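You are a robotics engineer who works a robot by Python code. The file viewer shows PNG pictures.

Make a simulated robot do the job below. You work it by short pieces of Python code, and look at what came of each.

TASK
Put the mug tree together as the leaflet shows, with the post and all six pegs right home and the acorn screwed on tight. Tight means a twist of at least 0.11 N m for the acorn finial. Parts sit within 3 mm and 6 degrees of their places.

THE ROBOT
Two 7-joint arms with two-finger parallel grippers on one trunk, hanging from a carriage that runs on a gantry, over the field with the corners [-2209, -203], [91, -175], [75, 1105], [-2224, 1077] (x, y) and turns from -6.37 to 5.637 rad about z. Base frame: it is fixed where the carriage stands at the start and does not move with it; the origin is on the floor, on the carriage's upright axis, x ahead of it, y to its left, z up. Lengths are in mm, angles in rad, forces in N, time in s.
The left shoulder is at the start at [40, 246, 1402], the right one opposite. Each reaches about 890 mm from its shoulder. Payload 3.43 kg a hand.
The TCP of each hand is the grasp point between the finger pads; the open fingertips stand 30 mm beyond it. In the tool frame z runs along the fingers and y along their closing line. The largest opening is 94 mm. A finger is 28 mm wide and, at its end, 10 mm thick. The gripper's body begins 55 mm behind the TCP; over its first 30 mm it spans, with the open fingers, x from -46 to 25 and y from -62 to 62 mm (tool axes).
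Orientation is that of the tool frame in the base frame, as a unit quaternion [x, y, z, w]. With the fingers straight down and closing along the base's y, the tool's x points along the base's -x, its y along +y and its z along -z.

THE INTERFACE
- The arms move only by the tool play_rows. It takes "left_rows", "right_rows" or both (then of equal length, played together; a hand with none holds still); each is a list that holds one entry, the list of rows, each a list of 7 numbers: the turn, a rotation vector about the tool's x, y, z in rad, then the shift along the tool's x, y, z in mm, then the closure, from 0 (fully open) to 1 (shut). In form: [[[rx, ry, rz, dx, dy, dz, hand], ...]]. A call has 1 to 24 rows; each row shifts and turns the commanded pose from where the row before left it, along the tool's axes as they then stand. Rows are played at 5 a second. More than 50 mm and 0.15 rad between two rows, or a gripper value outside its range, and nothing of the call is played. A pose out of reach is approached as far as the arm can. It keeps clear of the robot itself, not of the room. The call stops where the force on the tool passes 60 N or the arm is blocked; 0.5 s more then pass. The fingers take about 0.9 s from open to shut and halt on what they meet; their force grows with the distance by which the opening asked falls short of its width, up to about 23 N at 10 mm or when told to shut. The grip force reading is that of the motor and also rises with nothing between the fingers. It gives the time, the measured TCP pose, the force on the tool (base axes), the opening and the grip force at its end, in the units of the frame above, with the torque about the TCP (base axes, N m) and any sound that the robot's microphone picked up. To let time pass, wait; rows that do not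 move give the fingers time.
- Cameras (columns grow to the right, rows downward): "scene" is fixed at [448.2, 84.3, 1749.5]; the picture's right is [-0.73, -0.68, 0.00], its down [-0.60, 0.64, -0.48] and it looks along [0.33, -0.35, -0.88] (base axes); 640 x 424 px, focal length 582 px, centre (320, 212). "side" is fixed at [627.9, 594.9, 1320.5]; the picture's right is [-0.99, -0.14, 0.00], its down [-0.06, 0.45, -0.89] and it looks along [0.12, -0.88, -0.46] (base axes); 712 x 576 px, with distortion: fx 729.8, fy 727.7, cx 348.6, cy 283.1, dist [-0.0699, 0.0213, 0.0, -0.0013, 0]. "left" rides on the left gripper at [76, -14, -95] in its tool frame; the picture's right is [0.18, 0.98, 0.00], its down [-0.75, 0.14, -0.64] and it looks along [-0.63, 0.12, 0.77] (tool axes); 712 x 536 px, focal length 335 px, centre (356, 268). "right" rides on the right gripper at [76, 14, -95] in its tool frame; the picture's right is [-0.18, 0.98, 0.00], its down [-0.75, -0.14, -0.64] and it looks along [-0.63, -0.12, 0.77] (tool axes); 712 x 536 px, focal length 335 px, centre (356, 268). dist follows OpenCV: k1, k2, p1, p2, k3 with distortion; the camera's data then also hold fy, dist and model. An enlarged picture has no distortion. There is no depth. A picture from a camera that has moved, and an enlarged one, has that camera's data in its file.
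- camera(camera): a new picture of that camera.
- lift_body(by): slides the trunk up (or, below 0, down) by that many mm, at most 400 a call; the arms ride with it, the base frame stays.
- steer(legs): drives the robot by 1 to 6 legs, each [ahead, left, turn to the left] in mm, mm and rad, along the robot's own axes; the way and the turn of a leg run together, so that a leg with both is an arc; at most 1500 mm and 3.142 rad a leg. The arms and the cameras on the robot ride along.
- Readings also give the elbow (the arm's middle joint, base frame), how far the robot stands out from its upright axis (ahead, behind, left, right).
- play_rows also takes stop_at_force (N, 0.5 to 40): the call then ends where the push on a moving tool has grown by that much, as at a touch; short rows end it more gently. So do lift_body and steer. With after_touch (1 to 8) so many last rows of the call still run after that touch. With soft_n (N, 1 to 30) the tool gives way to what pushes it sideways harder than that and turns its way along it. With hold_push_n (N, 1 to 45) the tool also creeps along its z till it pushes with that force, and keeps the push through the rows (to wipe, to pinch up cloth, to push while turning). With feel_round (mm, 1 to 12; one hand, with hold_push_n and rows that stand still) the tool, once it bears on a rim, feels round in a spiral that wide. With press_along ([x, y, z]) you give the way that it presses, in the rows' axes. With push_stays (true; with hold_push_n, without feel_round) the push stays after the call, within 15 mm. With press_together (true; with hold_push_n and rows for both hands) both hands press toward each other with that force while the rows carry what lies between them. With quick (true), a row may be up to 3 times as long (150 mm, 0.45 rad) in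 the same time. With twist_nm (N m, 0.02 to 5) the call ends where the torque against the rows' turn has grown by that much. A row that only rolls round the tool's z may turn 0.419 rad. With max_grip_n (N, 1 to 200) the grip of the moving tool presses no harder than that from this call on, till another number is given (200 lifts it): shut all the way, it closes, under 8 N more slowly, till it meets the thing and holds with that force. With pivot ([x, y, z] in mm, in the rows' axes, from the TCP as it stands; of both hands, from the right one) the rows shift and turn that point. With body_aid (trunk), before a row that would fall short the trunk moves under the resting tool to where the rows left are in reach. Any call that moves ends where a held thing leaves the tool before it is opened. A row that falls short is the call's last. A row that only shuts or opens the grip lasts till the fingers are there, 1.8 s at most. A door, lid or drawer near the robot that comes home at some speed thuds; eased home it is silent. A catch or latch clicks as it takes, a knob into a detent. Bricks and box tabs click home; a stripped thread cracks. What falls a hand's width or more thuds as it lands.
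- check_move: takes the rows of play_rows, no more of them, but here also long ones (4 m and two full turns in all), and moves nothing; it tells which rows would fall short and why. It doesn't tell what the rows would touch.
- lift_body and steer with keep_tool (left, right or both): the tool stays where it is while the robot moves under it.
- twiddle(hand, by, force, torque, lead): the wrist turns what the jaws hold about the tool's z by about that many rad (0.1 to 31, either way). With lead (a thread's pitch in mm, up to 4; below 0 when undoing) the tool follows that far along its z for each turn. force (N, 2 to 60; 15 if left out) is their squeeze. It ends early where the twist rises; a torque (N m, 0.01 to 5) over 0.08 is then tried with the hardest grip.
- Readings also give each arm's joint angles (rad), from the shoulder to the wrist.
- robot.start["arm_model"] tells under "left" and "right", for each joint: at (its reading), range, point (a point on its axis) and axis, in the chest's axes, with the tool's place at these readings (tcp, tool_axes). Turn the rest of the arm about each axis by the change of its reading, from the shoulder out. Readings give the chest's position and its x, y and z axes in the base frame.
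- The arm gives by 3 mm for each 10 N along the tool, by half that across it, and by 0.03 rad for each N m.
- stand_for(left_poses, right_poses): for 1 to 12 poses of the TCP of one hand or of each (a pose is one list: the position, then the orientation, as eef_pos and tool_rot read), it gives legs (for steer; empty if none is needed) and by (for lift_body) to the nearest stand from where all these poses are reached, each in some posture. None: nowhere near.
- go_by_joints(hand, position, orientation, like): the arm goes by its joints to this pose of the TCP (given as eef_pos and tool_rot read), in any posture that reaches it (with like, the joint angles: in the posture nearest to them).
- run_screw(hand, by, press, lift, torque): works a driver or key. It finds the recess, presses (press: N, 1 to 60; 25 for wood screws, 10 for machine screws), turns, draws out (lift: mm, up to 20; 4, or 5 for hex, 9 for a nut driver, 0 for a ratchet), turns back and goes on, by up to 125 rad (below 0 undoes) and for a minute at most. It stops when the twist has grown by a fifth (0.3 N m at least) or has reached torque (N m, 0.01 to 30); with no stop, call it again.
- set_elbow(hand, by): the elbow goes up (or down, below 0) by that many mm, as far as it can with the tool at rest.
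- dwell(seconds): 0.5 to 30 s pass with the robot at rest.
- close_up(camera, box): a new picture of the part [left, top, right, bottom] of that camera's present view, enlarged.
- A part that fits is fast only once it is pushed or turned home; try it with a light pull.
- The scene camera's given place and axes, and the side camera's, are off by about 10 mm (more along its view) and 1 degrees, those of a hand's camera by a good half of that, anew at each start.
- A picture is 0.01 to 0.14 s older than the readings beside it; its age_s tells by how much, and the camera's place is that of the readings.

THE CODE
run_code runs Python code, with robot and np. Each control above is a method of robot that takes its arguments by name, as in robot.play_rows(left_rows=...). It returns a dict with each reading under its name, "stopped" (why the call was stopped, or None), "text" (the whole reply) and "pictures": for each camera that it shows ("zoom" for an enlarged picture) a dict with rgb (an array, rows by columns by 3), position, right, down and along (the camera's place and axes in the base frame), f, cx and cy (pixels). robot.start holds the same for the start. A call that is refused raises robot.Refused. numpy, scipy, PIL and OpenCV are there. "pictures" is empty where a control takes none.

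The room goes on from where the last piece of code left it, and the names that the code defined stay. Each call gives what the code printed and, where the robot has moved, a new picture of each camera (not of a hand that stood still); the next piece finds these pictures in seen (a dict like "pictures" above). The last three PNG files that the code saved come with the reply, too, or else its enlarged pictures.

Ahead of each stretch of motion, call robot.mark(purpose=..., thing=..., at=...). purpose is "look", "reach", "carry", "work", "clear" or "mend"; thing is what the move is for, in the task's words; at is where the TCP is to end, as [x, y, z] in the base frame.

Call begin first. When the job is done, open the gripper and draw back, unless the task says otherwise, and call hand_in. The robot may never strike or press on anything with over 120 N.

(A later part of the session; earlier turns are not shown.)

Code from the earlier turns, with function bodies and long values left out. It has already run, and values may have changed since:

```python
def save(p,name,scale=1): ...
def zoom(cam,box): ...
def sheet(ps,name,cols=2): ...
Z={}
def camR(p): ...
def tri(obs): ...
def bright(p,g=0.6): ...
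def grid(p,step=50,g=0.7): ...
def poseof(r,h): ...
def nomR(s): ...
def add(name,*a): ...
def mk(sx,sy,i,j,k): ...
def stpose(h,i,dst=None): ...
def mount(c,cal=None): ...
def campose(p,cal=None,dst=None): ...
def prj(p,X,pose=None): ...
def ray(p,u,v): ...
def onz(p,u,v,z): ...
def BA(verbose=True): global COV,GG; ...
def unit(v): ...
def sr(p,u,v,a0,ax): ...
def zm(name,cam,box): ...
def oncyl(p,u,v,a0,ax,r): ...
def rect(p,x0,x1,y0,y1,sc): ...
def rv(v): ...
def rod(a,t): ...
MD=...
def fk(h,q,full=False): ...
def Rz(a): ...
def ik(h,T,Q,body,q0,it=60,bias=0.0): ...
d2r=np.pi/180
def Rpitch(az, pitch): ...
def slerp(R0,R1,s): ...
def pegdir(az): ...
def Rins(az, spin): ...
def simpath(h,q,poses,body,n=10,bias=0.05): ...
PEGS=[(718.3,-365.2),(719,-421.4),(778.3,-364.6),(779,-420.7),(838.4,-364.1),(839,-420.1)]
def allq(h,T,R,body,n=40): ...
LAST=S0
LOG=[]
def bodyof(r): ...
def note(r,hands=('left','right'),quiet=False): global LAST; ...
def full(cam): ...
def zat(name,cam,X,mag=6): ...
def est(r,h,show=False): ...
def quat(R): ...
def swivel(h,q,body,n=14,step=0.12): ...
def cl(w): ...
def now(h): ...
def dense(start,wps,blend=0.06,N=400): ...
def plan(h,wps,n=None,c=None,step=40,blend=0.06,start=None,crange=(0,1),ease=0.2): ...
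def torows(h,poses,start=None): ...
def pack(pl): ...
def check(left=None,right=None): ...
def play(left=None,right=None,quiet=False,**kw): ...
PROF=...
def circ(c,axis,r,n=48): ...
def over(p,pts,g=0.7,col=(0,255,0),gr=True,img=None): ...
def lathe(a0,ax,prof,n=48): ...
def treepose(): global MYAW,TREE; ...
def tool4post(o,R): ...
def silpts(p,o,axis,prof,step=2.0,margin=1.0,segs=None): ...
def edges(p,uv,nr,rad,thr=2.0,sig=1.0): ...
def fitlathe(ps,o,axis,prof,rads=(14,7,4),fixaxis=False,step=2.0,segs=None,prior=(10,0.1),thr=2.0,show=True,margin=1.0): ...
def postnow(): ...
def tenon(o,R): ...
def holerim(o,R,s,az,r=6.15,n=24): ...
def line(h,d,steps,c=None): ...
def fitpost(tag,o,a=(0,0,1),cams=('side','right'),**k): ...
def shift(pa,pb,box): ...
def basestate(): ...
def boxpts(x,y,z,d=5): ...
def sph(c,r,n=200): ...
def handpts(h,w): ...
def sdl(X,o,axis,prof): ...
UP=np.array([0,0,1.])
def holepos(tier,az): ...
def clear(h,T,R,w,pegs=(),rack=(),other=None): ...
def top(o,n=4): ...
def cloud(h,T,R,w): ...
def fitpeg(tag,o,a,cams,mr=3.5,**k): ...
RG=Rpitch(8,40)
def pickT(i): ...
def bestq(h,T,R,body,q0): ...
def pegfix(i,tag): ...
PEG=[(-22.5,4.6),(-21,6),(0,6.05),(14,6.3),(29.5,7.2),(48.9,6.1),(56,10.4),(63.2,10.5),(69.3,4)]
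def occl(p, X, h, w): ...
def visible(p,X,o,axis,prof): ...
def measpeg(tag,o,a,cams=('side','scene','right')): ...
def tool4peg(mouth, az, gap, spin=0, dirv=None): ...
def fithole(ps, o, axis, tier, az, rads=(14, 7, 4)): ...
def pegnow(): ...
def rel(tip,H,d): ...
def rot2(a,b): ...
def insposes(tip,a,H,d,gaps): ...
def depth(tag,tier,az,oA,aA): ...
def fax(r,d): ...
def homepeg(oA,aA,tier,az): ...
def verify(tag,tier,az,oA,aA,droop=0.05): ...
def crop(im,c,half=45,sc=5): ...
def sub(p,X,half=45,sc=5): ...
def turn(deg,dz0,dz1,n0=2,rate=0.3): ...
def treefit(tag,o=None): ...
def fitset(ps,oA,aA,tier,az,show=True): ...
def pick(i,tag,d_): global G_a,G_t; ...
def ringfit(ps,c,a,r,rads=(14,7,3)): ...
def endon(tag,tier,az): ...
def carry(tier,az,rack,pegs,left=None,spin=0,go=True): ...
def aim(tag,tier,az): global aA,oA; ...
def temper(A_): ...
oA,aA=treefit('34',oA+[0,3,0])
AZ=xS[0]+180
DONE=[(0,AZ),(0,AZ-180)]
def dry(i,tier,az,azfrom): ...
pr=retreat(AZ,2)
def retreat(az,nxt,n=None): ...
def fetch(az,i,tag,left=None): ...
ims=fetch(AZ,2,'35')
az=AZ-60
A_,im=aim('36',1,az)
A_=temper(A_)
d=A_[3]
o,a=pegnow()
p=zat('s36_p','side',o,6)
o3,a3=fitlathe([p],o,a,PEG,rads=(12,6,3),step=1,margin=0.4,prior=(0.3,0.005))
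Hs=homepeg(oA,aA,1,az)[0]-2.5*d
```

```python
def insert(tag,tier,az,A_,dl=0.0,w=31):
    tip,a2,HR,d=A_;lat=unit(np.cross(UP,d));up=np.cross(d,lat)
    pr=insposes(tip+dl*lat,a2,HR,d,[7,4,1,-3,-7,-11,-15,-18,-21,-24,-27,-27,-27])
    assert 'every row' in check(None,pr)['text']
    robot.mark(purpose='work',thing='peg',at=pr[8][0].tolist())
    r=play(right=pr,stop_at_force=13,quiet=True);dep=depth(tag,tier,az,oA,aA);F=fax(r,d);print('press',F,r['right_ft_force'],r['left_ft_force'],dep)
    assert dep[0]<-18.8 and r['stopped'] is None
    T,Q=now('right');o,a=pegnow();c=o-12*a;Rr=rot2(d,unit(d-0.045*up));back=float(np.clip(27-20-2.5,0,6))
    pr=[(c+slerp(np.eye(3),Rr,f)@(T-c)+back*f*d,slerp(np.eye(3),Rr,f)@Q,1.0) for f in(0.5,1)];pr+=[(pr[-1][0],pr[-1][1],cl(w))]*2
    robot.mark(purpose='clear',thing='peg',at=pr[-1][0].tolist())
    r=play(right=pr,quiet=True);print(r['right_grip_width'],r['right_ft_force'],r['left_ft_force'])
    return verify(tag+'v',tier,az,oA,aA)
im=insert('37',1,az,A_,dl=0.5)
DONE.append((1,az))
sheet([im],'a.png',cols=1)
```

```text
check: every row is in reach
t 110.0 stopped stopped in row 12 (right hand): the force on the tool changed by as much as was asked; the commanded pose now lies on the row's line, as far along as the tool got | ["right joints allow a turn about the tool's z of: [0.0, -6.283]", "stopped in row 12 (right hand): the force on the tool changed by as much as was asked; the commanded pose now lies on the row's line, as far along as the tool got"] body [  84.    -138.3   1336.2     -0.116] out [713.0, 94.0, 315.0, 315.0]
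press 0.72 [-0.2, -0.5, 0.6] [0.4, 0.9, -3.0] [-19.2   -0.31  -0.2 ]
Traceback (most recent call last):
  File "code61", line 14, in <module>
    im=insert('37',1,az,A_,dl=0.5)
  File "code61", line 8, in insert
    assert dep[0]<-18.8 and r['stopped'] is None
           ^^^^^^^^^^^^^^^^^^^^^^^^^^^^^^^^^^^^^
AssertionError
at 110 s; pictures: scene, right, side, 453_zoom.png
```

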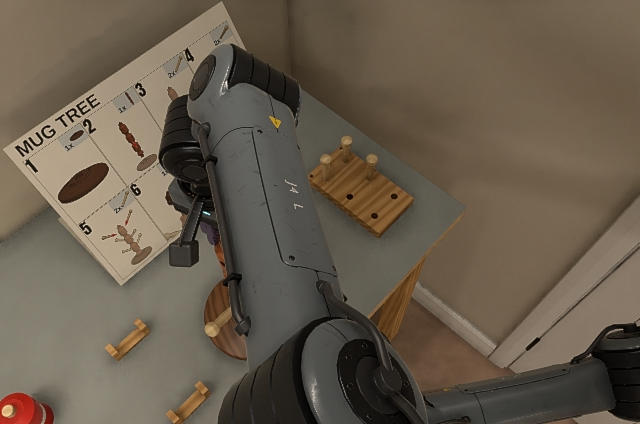

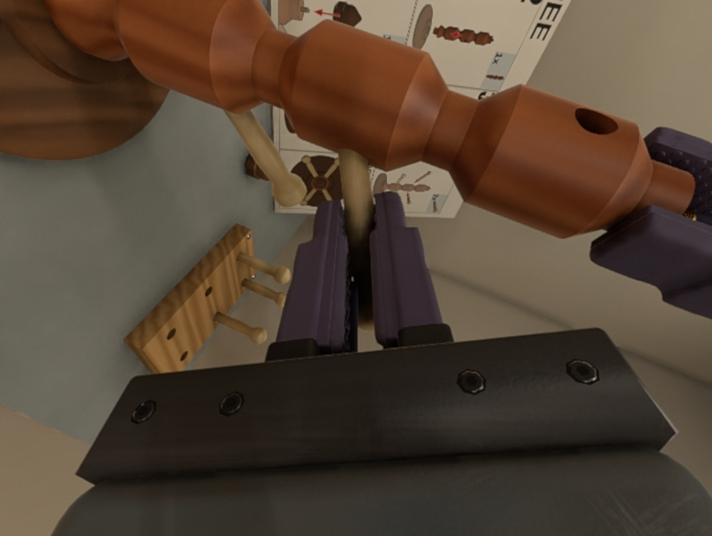

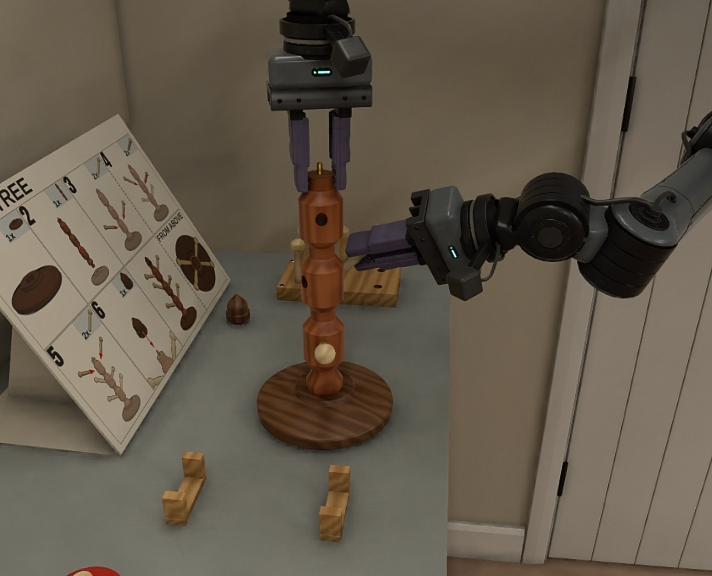

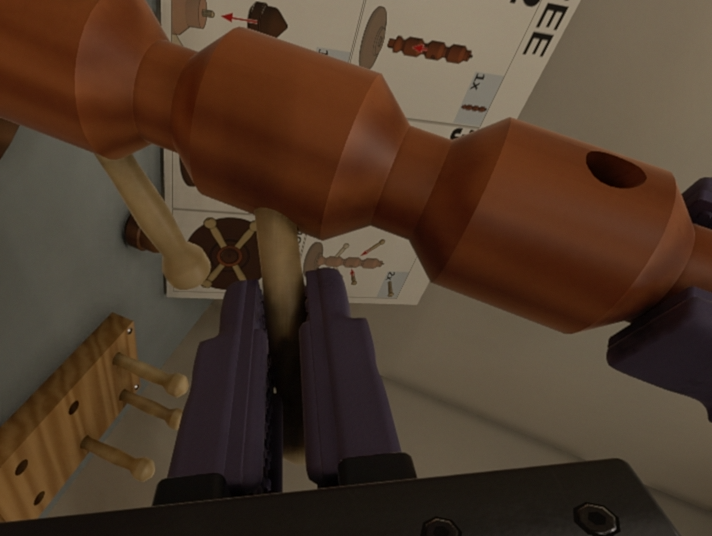

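```python
def settle(tag,tier,az,d,move,left=None,w=31):
    global oA,aA
    lat=unit(np.cross(UP,d));up=np.cross(d,lat)
    T,Q=now('right');o,a=pegnow();c=o-12*a;Rr=rot2(d,unit(d-0.045*up))
    pr=[(c+slerp(np.eye(3),Rr,f)@(T-c)+move*f*d,slerp(np.eye(3),Rr,f)@Q,1.0) for f in(0.5,1,1)];pr+=[(pr[-1][0],pr[-1][1],cl(w))]*2
    robot.mark(purpose='clear',thing='peg',at=pr[-1][0].tolist())
    r=play(left,pr,quiet=True);print(r['right_grip_width'],r['right_ft_force'],r['left_ft_force'])
    oA,aA=treefit(tag,oA)
    return verify(tag+'v',tier,az,oA,aA)
im=settle('37',1,az,d,-2.5,left=line('left',[0,0,-1],[2,3]))
DONE.append((1,az))
o,_=homepeg(oA,aA,0,AZ)
ims=fitset([zat('r37_k','right',o+30*pegdir(AZ),3)],oA,aA,0,AZ)
sheet([im]+ims,'a.png')
```

```text
t 111.7 stopped None | ["left joints allow a turn about the tool's z of: [4.538, -1.92]", "right joints allow a turn about the tool's z of: [0.0, -6.283]"] body [  84.3   -138.3   1336.4     -0.116] out [713.0, 94.0, 315.0, 315.0]
30.7 [-0.9, 1.1, 0.3] [-0.7, -0.4, 5.6]
fit [750.99 -86.75 832.99] [ 0.007 -0.007  1.   ] n [118, 107, 114] med px 0.76 moved [ 0.27 -0.78 -0.71]
peg vs home: out 1.76 mm, up at mouth -0.64 mm, angle -3.32 deg n 184 med 0.75
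tier 0 az 282: out 0.10 mm, droop -1.37 deg, side -0.04 deg n [134] med 0.53
at 112 s; pictures: scene, right, side, a.png
```

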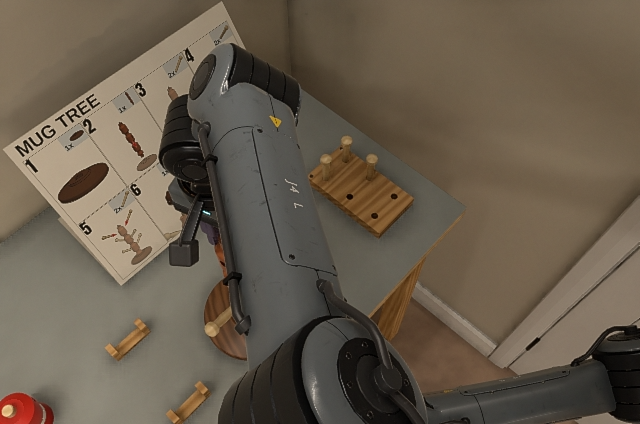

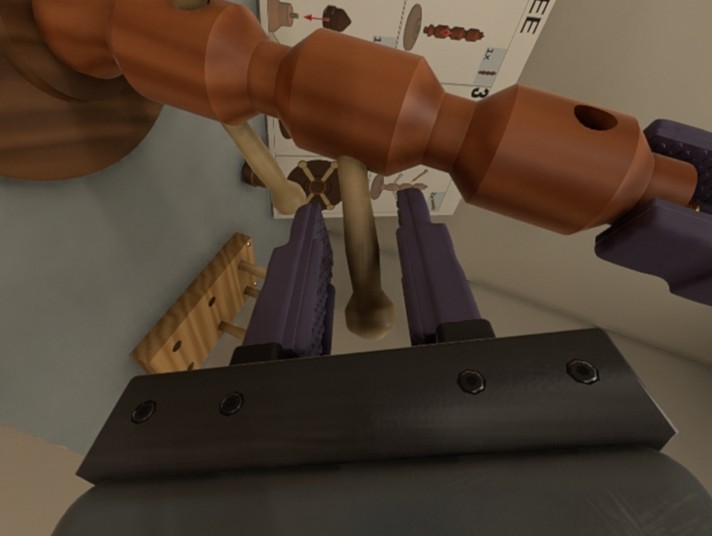

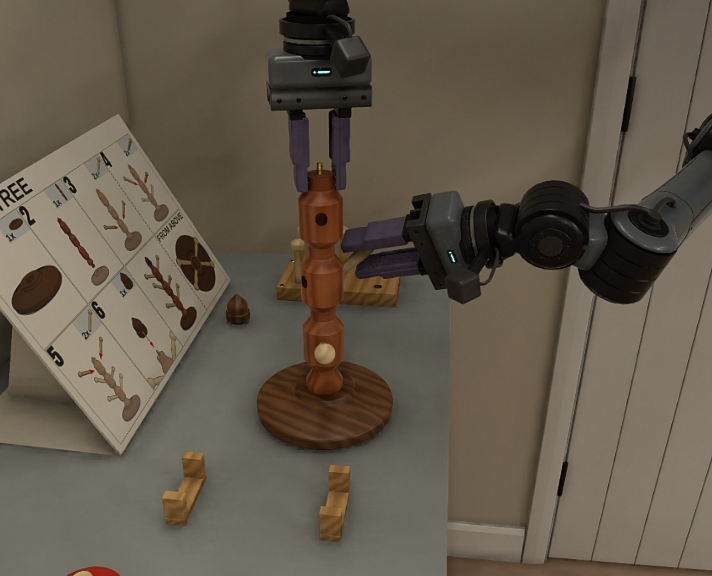

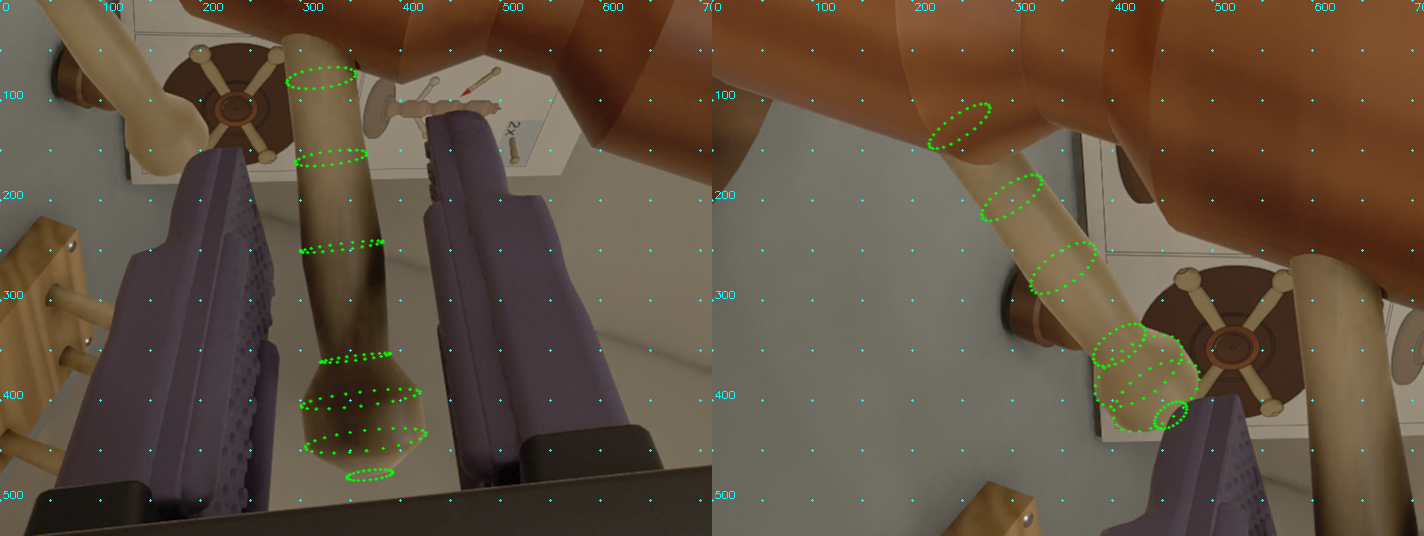

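```python
def turn(deg,dz0,dz1,n0=2,rate=0.3,dxy=(0,0)):
    T,Q=now('left');a=deg*d2r;n=max(3,int(np.ceil(abs(a)/rate/0.8)));D=np.r_[dxy,dz0]
    out=[(T+D*np.clip((k+1-(n0-2))/2,0,1),Q,1.0) for k in range(n0)];turn.psi=[0]*n0
    u=np.linspace(0,1,201);v=np.minimum(1,np.minimum(u,1-u)/0.2+0.15);s=np.r_[0,np.cumsum(v[1:])];s/=s[-1]
    for k in range(1,n+1): out.append((T+D,Q@Rz(-a*np.interp(k/n,u,s)),1.0));turn.psi.append(deg*np.interp(k/n,u,s))
    Qn=out[-1][1];turn.psi+=[deg]*2;return out+[(T+D+[0,0,dz1*f],Qn,1.0) for f in (0.6,1)]
def fetchturn(az,i,tag,deg,n0,dxy=(0,0)):
    global DONE
    Fz=LAST.get('left_mean force',LAST['left_ft_force'])[2]
    pl=turn(deg,(Fz+2)/1.9,-3.5,n0=n0,dxy=dxy);pr=retreat(az,i)
    cl_=[top(clear('right',t,R,31,pegs=[(q,a+turn.psi[min(k+1,len(pl)-1)]) for q,a in DONE],rack=range(i,6),other=cloud('left',*pl[min(k,len(pl)-1)][:2],28)),1)[0][1] for k,(t,R,c) in enumerate(pr)];print(len(pl),cl_);c=check(pl,pr)
    assert 'every row' in c['text'] and min(cl_)>5 and len(pl)<=24
    robot.mark(purpose='reach',thing='peg',at=pickT(i).tolist());r=play(pl,pr,quiet=True);print(r['left_ft_force'],r['left_moment'],r['right_elbow'],r['left_joint angles'])
    assert r['stopped'] is None
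TREE=oA.copy()
fetchturn(az,3,'38',-122,9,dxy=(-1.4,1.6))
oA,aA=treefit('38',oA);TREE=oA.copy()
sheet([over(Z['s38_a'],lathe(oA,aA,PROF)),over(Z['s38_b'],[holerim(oA,rot2(UP,aA),202,165)]),over(Z['l38_w'],[holerim(oA,rot2(UP,aA),202,-15)])],'a.png')
```

```text
20 [7.4, 9.4, 12.8, -1.5, -4.0, 14.9, 34.4, 57.4, 86.3, 92.8, 93.8, 83.5, 64.4, 41.0, 25.4, 13.9, 10.4]
check: every row is in reach
Traceback (most recent call last):
  File "code63", line 17, in <module>
    fetchturn(az,3,'38',-122,9,dxy=(-1.4,1.6))
    ~~~~~~~~~^^^^^^^^^^^^^^^^^^^^^^^^^^^^^^^^^
  File "code63", line 13, in fetchturn
    assert 'every row' in c['text'] and min(cl_)>5 and len(pl)<=24
           ^^^^^^^^^^^^^^^^^^^^^^^^^^^^^^^^^^^^^^^^^^^^^^^^^^^^^^^
AssertionError
at 112 s; pictures: scene, side
```

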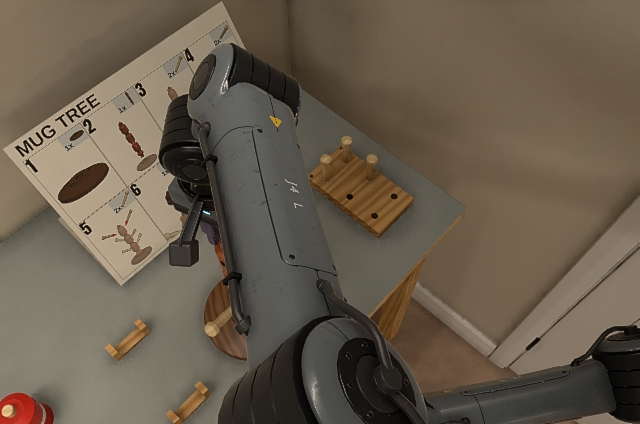

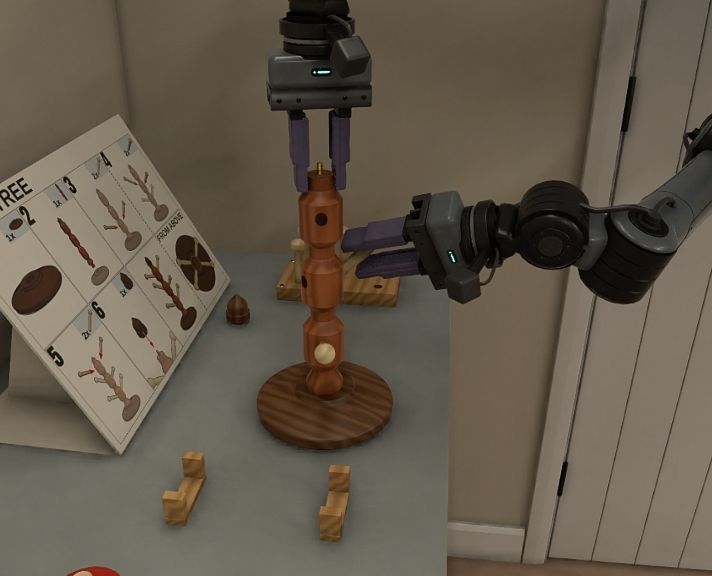

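```python
def retreat(az,nxt,n=None):
    T,Q=now('right');d=pegdir(az);lat=unit(np.cross(UP,d));rad=unit(d*[1,1,0]);Tp=pickT(nxt)-40*RG[:,2]
    if az<260: W=[(T-42*lat+14*d,Q),(T-38*lat+85*rad+[0,0,18],Q)]
    else: W=[(T-50*lat+10*d,Q)]
    Tm=(W[-1][0]+Tp)/2+[-22,0,0];Tm[2]=max(Tm[2]+10,Tp[2]+48)
    return plan('right',W+[(Tm,slerp(Q,RG,0.6)),(Tp-20*RG[:,2]+[0,0,8],RG),(Tp,RG)],n=n,step=38,blend=0.04)
fetchturn(az,3,'38',-122,9,dxy=(-1.4,1.6))
oA,aA=treefit('38',oA);TREE=oA.copy()
sheet([over(Z['s38_a'],lathe(oA,aA,PROF)),over(Z['s38_b'],[holerim(oA,rot2(UP,aA),202,165)]),over(Z['l38_w'],[holerim(oA,rot2(UP,aA),202,-15)])],'a.png')
```

```text
20 [6.2, 8.1, 9.4, 25.7, 35.1, 35.0, 39.6, 51.0, 69.4, 90.1, 89.9, 109.2, 96.8, 87.0, 61.5, 39.9, 24.8, 13.9, 10.4]
check: every row is in reach
t 116.2 stopped stopped in row 17 (right hand): the arm was blocked (forearm on something outside); the commanded pose is now the measured one | ["left joints allow a turn about the tool's z of: [2.967, -3.491]", "right joints allow a turn about the tool's z of: [2.269, -5.411]", 'the right forearm leant on something, up to 67 N', 'hardest press of base, trunk or arm so far: 65 N', 'stops so far: 1', 'stopped in row 17 (right hand): the arm was blocked (forearm on something outside); the commanded pose is now the measured one'] body [  83.9   -138.6   1336.1     -0.116] out [746.0, 94.0, 317.0, 487.0]
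[-0.7, 1.2, -2.3] [0.33, 0.13, -0.07] [224.8, -562.3, 1072.8] [1.862, -0.005, -2.349, 0.798, -1.187, 0.738, -0.304]
Traceback (most recent call last):
  File "code64", line 8, in <module>
    fetchturn(az,3,'38',-122,9,dxy=(-1.4,1.6))
    ~~~~~~~~~^^^^^^^^^^^^^^^^^^^^^^^^^^^^^^^^^
  File "code63", line 15, in fetchturn
    assert r['stopped'] is None
           ^^^^^^^^^^^^^^^^^^^^
AssertionError
at 116 s; hardest press of base, trunk or arm so far: 65 N; pictures: scene, right, left, side
```

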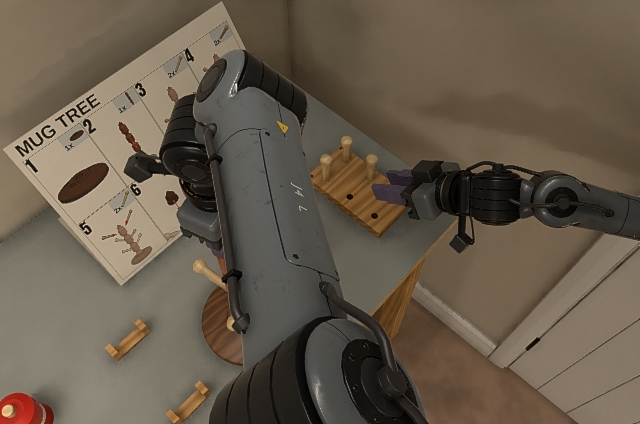

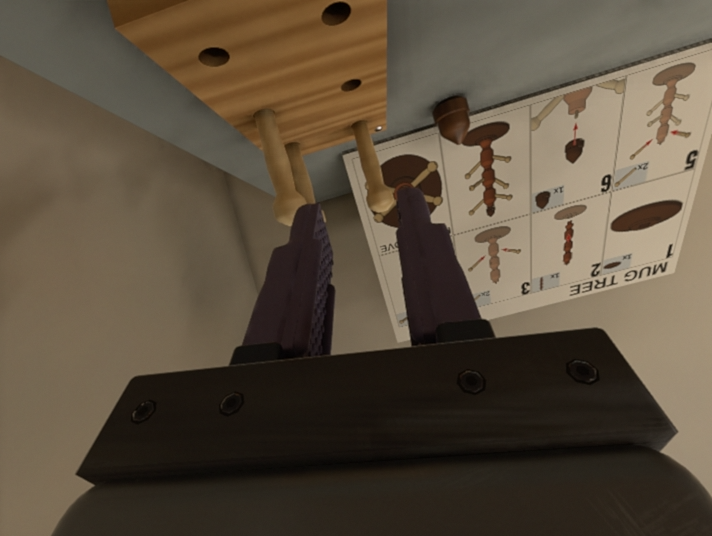

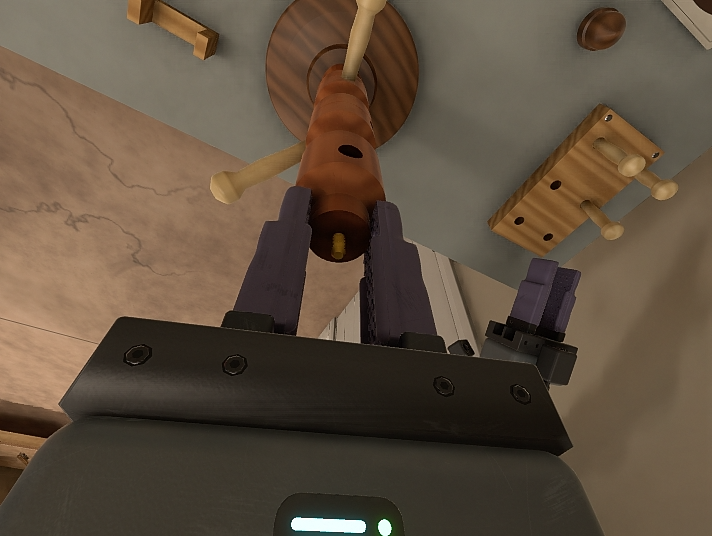

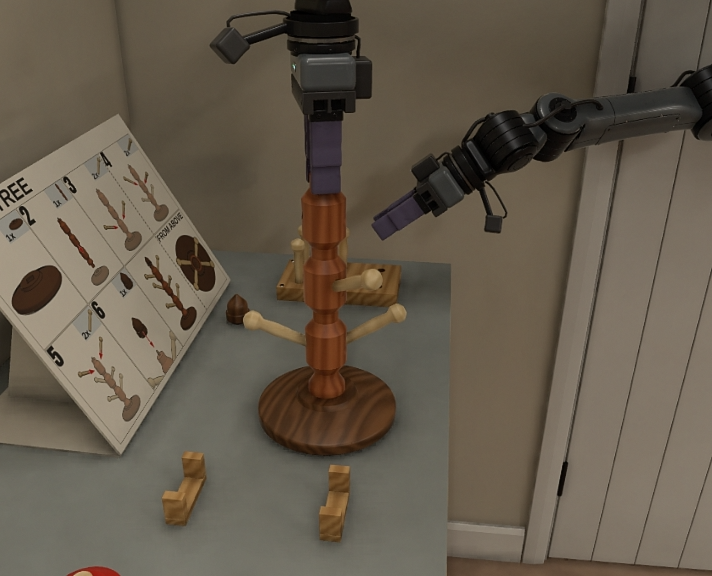

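```python
print(LAST['right_joint angles'],LAST['right_ft_force'])
swivel('right',LAST['right_joint angles'],bodyof(LAST),n=6)
robot.mark(purpose='mend',thing='peg',at=now('right')[0].tolist())
r=note(robot.set_elbow(hand='right',by=-58))
ps=[zat('s39_a','side',TREE+[0,0,50],3),zat('s39_b','side',TREE+[0,0,190],4),zat('l39_w','left',TREE+[0,0,200],1.8)]
oA,aA=fitlathe(ps,TREE+[-3,7,0],unit([0.01,-0.025,1]),PROF,rads=(25,12,6,4));print(oA+273*aA,now('left')[1])
sheet([over(p,lathe(oA,aA,PROF)+[circ(oA-[0,0,34],UP,80,72),circ(np.r_[oA[:2],833.1],UP,33)]) for p in ps],'a.png')
```

```text
[0.442, 0.541, -0.721, 1.56, -0.222, -0.693, 1.047] [-0.1, 0.0, -0.1]
1 [ 0.54  0.61 -0.88  1.56 -0.2  -0.67  1.18] [ 239. -581. 1096.]
1 [ 0.64  0.67 -1.04  1.56 -0.18 -0.66  1.31] [ 254. -596. 1119.]
1 [ 0.75  0.71 -1.21  1.56 -0.16 -0.65  1.43] [ 268. -607. 1142.]
1 [ 0.87  0.73 -1.38  1.56 -0.14 -0.63  1.55] [ 283. -614. 1165.]
1 [ 0.99  0.74 -1.55  1.56 -0.12 -0.63  1.66] [ 298. -618. 1188.]
1 [ 1.11  0.73 -1.72  1.56 -0.09 -0.62  1.77] [ 313. -618. 1211.]
-1 [ 0.36  0.46 -0.57  1.56 -0.24 -0.71  0.9 ] [ 214. -536. 1054.]
-1 [ 0.3   0.36 -0.43  1.56 -0.25 -0.74  0.75] [ 203. -507. 1036.]
-1 [ 0.25  0.25 -0.31  1.56 -0.25 -0.76  0.59] [ 195. -474. 1023.]
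-1 [ 0.21  0.13 -0.18  1.56 -0.25 -0.78  0.42] [ 190. -439. 1013.]
-1 [ 0.19  0.02 -0.07  1.56 -0.24 -0.81  0.25] [ 189. -402. 1009.]
-1 [ 0.18 -0.1   0.04  1.56 -0.22 -0.83  0.08] [ 190. -365. 1010.]
left [ 749.5  -85.  1106.4] d eef/fk/cam [-1.   0.3  1.1] [ 0.4 -0.8 -1. ] [ 0.7  0.5 -0.2] rot mrad [-0.3  1.2  1.5] [ 1.  -0.5 -1.4]
   F [0.0, 1.0, -1.0] M [0.35, 0.17, -0.04] w 26.9 g 23.3 q [1.861, -0.005, -2.349, 0.798, -1.187, 0.738, -0.302] elb [477.3, 42.4, 1413.3]
right [ 698.1 -380.1  927.4] d eef/fk/cam [-0.4  0.3  0.6] [ 0.7 -0.7  0.5] [-0.3  0.4 -1.1] rot mrad [ 0.4 -1.4 -0.3] [-0.   0.7  1.1]
   F [-0.6, 0.2, -0.4] M [-0.02, -0.03, 0.03] w 30.7 g 0.0 q [0.234, 0.216, -0.269, 1.56, -0.25, -0.766, 0.541] elb [192.4, -461.9, 1021.0]
t 117.5 stopped None | ['hardest press of base, trunk or arm so far: 65 N', 'stops so far: 1'] body [  83.9   -138.3   1336.2     -0.116] out [746.0, 94.0, 316.0, 378.0]
fit [746.95 -78.3  833.49] [ 0.008 -0.027  1.   ] n [140, 113, 111] med px 0.70 moved [-1.04  1.45  0.5 ]
[ 749.208  -85.713 1106.382] [[ 0.949  0.314 -0.   ]
 [ 0.314 -0.949  0.008]
 [ 0.002 -0.007 -1.   ]]
at 118 s; hardest press of base, trunk or arm so far: 65 N; pictures: scene, side, a.png
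```

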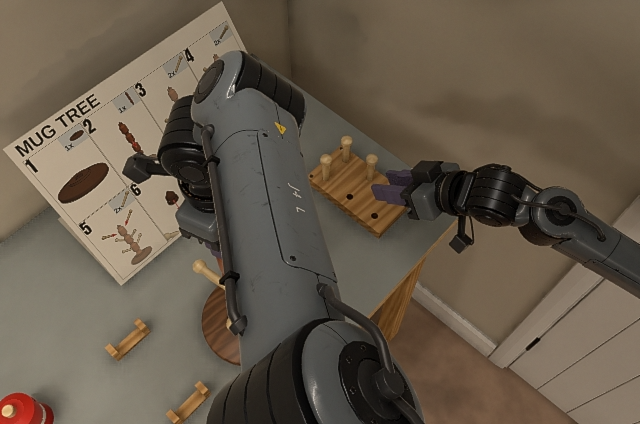

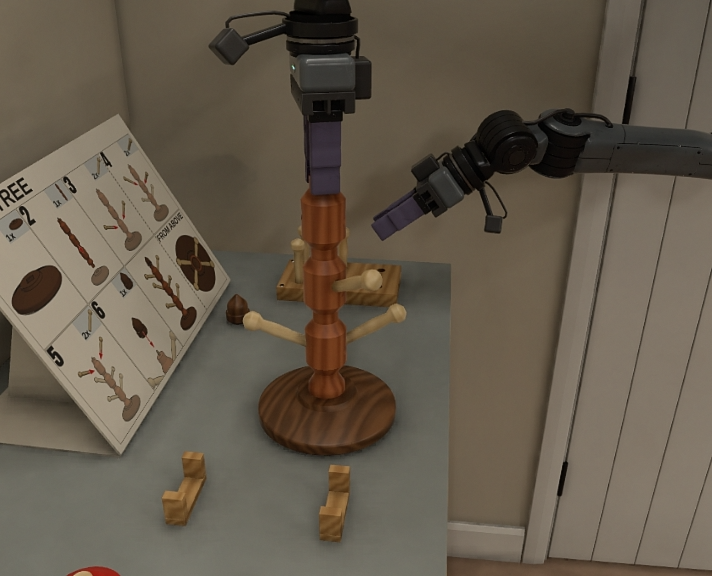

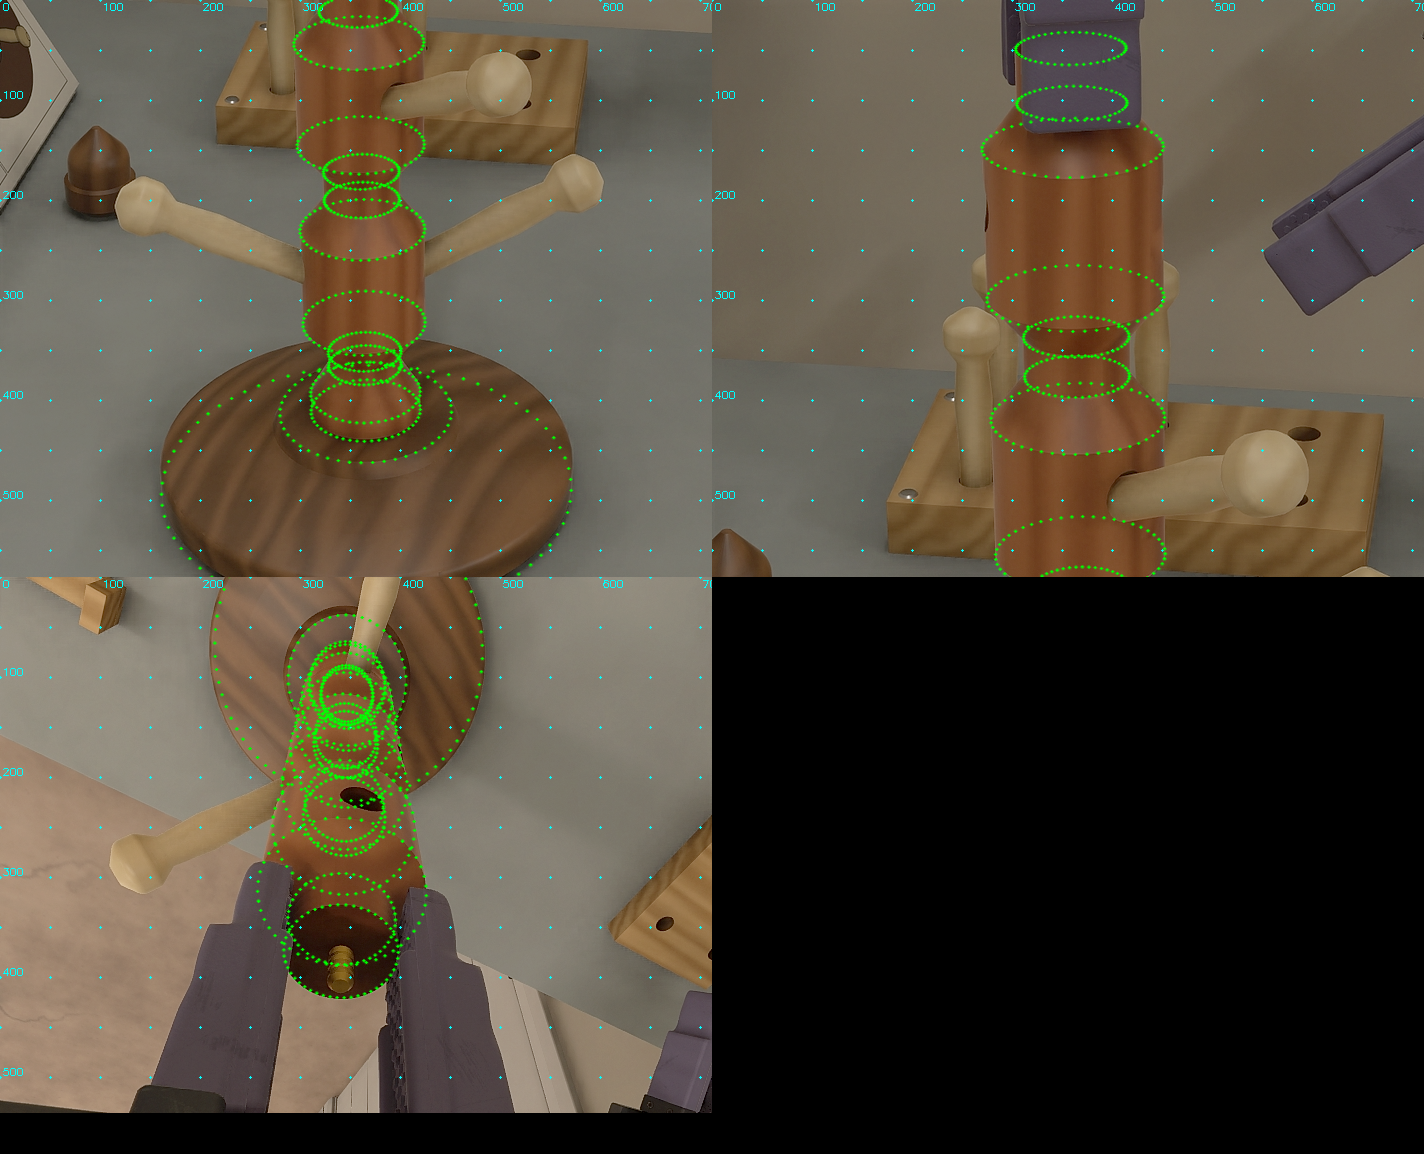

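```python
def predict(h,poses,r=None,show=False):
    r=LAST if r is None else r;b=bodyof(r);q=np.array(r[h+'_joint angles'],float);E=[];Qs=[];me=0
    t,R=fk(h,q);T0=Rz(b[3])@t+b[:3];R0=Rz(b[3])@R
    for p in poses:
        for s in (0.34,0.67,1): q,e,P=ik(h,T0+(p[0]-T0)*s,slerp(R0,p[1],s),b,q);me=max(me,e)
        T0,R0=p[0],p[1];E.append(P[3]);Qs.append(q)
    E=np.array(E);Qs=np.array(Qs);lo,hi=MD[h]['rng'].T;mg=np.minimum(Qs-lo,hi-Qs)
    print(h,'elbow y min %.0f end'%E[:,1].min(),np.round(E[-1]),'q',np.round(q,2),'least margin %.2f (joint %d) err %.1f'%(mg.min(),mg.min(0).argmin()+1,me))
    return E,Qs
# replay of earlier right-hand moves as straight paths between logged stations
for a,b in zip(LOG[-22:-1],LOG[-21:]):
    Ta,_=poseof(a,'right');Tb,Rb=poseof(b,'right')
    if np.linalg.norm(Ta-Tb)>100:
        print('actual',b['right_elbow'],b['right_joint angles']);predict('right',plan('right',[(Tb,Rb)],start=poseof(a,'right')),r=a)
Tp=pickT(3)-40*RG[:,2]
pr=plan('right',[(Tp-20*RG[:,2]+[0,0,8],RG),(Tp,RG)],n=5)
def cycle(i,tier,az,nxt=None):
    Tg=pickT(i);Tr=Tg+[0,0,48];T1,R1=tool4peg(holepos(tier,az),az,45);T2,_=tool4peg(holepos(tier,az),az,-22)
    W=[(Tg,RG),(Tr,RG),((Tr+T1)/2+[0,0,12],slerp(RG,R1,.45)),(T1,R1),(T2,R1)]
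    if nxt is not None:
        d=pegdir(az);T3=T2-50*unit(np.cross(UP,d))+10*d;Tq=pickT(nxt)-40*RG[:,2];W+=[(T3,R1),((T3+Tq)/2+[-22,0,10],slerp(R1,RG,.6)),(Tq,RG)]
    return W
print('---');predict('right',pr+[(pickT(3),RG)])
for az2 in [255,265,282]:
    W=pr+cycle(3,1,282,4)+cycle(4,2,az2,5)+cycle(5,2,282)
    E,Qs=predict('right',W);print(np.round(E[:,1]),np.round(Qs[:,1],2))
```

```text
actual [171.7, -479.3, 1020.9] [0.178, 0.264, -0.162, 1.524, -0.391, -0.714, 0.403]
right elbow y min -468 end [ 173. -468. 1015.] q [ 0.17  0.23 -0.12  1.53 -0.4  -0.73  0.35] least margin 0.17 (joint 2) err 0.1
actual [302.3, -345.2, 1069.1] [0.552, -0.218, 0.18, 0.855, -0.845, -0.433, 0.82]
right elbow y min -465 end [ 302. -345. 1071.] q [ 0.55 -0.21  0.17  0.86 -0.85 -0.42  0.83] least margin 0.19 (joint 2) err 0.0
actual [236.0, -462.8, 1036.4] [0.368, 0.209, -0.365, 1.33, -0.248, -0.705, 0.417]
right elbow y min -452 end [ 233. -452. 1031.] q [ 0.35  0.18 -0.32  1.34 -0.24 -0.72  0.36] least margin 0.18 (joint 2) err 0.0
actual [266.6, -320.6, 1051.9] [0.473, -0.183, -1.108, 1.285, 1.182, -0.681, 1.19]
right elbow y min -449 end [ 202. -247. 1044.] q [ 0.22 -0.4  -0.71  1.35  0.97 -0.34  0.87] least margin 0.00 (joint 2) err 0.0
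actual [224.8, -562.3, 1072.8] [0.442, 0.541, -0.721, 1.56, -0.222, -0.693, 1.047]
right elbow y min -584 end [ 242. -584. 1100.] q [ 0.55  0.63 -0.91  1.57 -0.2  -0.68  1.21] least margin 0.21 (joint 2) err 0.0
---
right elbow y min -489 end [ 267. -471. 1055.] q [ 0.48  0.22 -0.32  1.07 -0.3  -0.55  0.38] least margin 0.62 (joint 2) err 0.1
right elbow y min -489 end [ 294. -284. 1080.] q [ 0.53 -0.4   0.23  1.26 -0.91 -0.8   0.99] least margin 0.00 (joint 2) err 0.1
[-470. -480. -489. -488. -485. -471. -479. -412. -344. -317. -310. -385. -438. -419. -430. -372. -271. -261. -258. -376. -457. -441. -451. -391.
 -302. -284.] [ 0.23  0.26  0.28  0.28  0.27  0.22  0.24  0.01 -0.22 -0.29 -0.29 -0.05  0.11  0.04  0.08 -0.09 -0.37 -0.4  -0.38 -0.05  0.16  0.1   0.13 -0.07
 -0.37 -0.4 ]
right elbow y min -489 end [ 294. -284. 1080.] q [ 0.53 -0.4   0.23  1.26 -0.91 -0.8   0.99] least margin 0.00 (joint 2) err 0.1
[-470. -480. -489. -488. -485. -471. -479. -412. -344. -317. -310. -385. -438. -419. -430. -373. -274. -268. -261. -382. -460. -442. -453. -395.
 -307. -284.] [ 0.23  0.26  0.28  0.28  0.27  0.22  0.24  0.01 -0.22 -0.29 -0.29 -0.05  0.11  0.04  0.08 -0.1  -0.4  -0.4  -0.4  -0.05  0.17  0.1   0.14 -0.06
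 -0.35 -0.4 ]
right elbow y min -489 end [ 294. -284. 1080.] q [ 0.53 -0.4   0.23  1.26 -0.91 -0.8   0.99] least margin 0.00 (joint 2) err 0.1
[-470. -480. -489. -488. -485. -471. -479. -412. -344. -317. -310. -385. -438. -419. -430. -380. -302. -284. -280. -382. -456. -440. -450. -389.
 -299. -284.] [ 0.23  0.26  0.28  0.28  0.27  0.22  0.24  0.01 -0.22 -0.29 -0.29 -0.05  0.11  0.04  0.08 -0.1  -0.37 -0.4  -0.4  -0.07  0.15  0.09  0.12 -0.08
 -0.38 -0.4 ]
at 118 s; hardest press of base, trunk or arm so far: 65 N; pictures: none, as the robot has not moved
```

```python
_play=play
def play(left=None,right=None,**kw):
    if right is not None:
        E,_=predict('right',right);assert E[:,1].min()>-505,'elbow too near the wall'
    return _play(left,right,**kw)
dxy=(oA-(oA+273*aA))[:2];print(dxy)
T,Q=now('left');Qv=rot2(Q[:,2],-UP)@Q
pl=plan('left',[(T+np.r_[dxy,-1.0],Qv)],n=5)
robot.mark(purpose='reach',thing='peg',at=pickT(3).tolist())
r=play(pl,pr,quiet=True);print(r['left_ft_force'],r['left_moment'],r['right_elbow'])
TREE=np.r_[oA[:2],833.1];oA,aA=treefit('40',TREE);print('top',oA+273*aA,'hand',now('left')[0])
def treeaz(tag,az0):
    # azimuth of the top hole that faces the left camera
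    p=zat('l%s_h'%tag,'left',holepos(2,az0),4);o1,a1=fitlathe([Z['l%s_w'%tag],p],oA,aA,PROF,fixaxis=True,prior=(0.3,0.1),step=1,show=False)
    return fithole([p],o1,a1,2,az0,rads=(25,12,5))[0][0]
AZL=treeaz('40',18)
ims=[]
for tier,a in [(0,AZL),(0,AZL+180),(1,AZL+120)]:
    o,d=homepeg(oA,aA,tier,a);ims+=fitset([zat('s40_k','side',o+30*d,7)],oA,aA,tier,a)
sheet(ims,'a.png')
```

```text
[-2.256  7.412]
right elbow y min -489 end [ 234. -485. 1041.] q [ 0.38  0.27 -0.28  1.29 -0.36 -0.65  0.44] least margin 0.63 (joint 2) err 0.1
t 119.6 stopped None | ["left joints allow a turn about the tool's z of: [2.967, -3.491]", "right joints allow a turn about the tool's z of: [1.571, -5.236]", 'hardest press of base, trunk or arm so far: 65 N', 'stops so far: 1'] body [  84.    -138.4   1336.2     -0.116] out [743.0, 94.0, 323.0, 396.0]
[0.1, -1.3, -0.8] [-0.06, -0.08, -0.01] [234.1, -487.4, 1040.9]
fit [747.03 -78.76 832.98] [ 0.003 -0.001  1.   ] n [110, 114, 113] med px 0.61 moved [ 0.08 -0.45 -0.12]
top [ 747.806  -79.093 1105.977] hand [ 748.245  -78.486 1104.991]
hole az,ds,r [13.89 -0.05  6.19] n [48] med 0.10
tier 0 az 14: out 1.48 mm, droop -2.68 deg, side 0.98 deg n [186] med 0.66
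tier 0 az 194: out 1.59 mm, droop -1.70 deg, side -2.18 deg n [186] med 0.51
tier 1 az 134: out 3.31 mm, droop -3.39 deg, side 0.44 deg n [135] med 0.35
at 120 s; hardest press of base, trunk or arm so far: 65 N; pictures: scene, right, left, side, a.png
```

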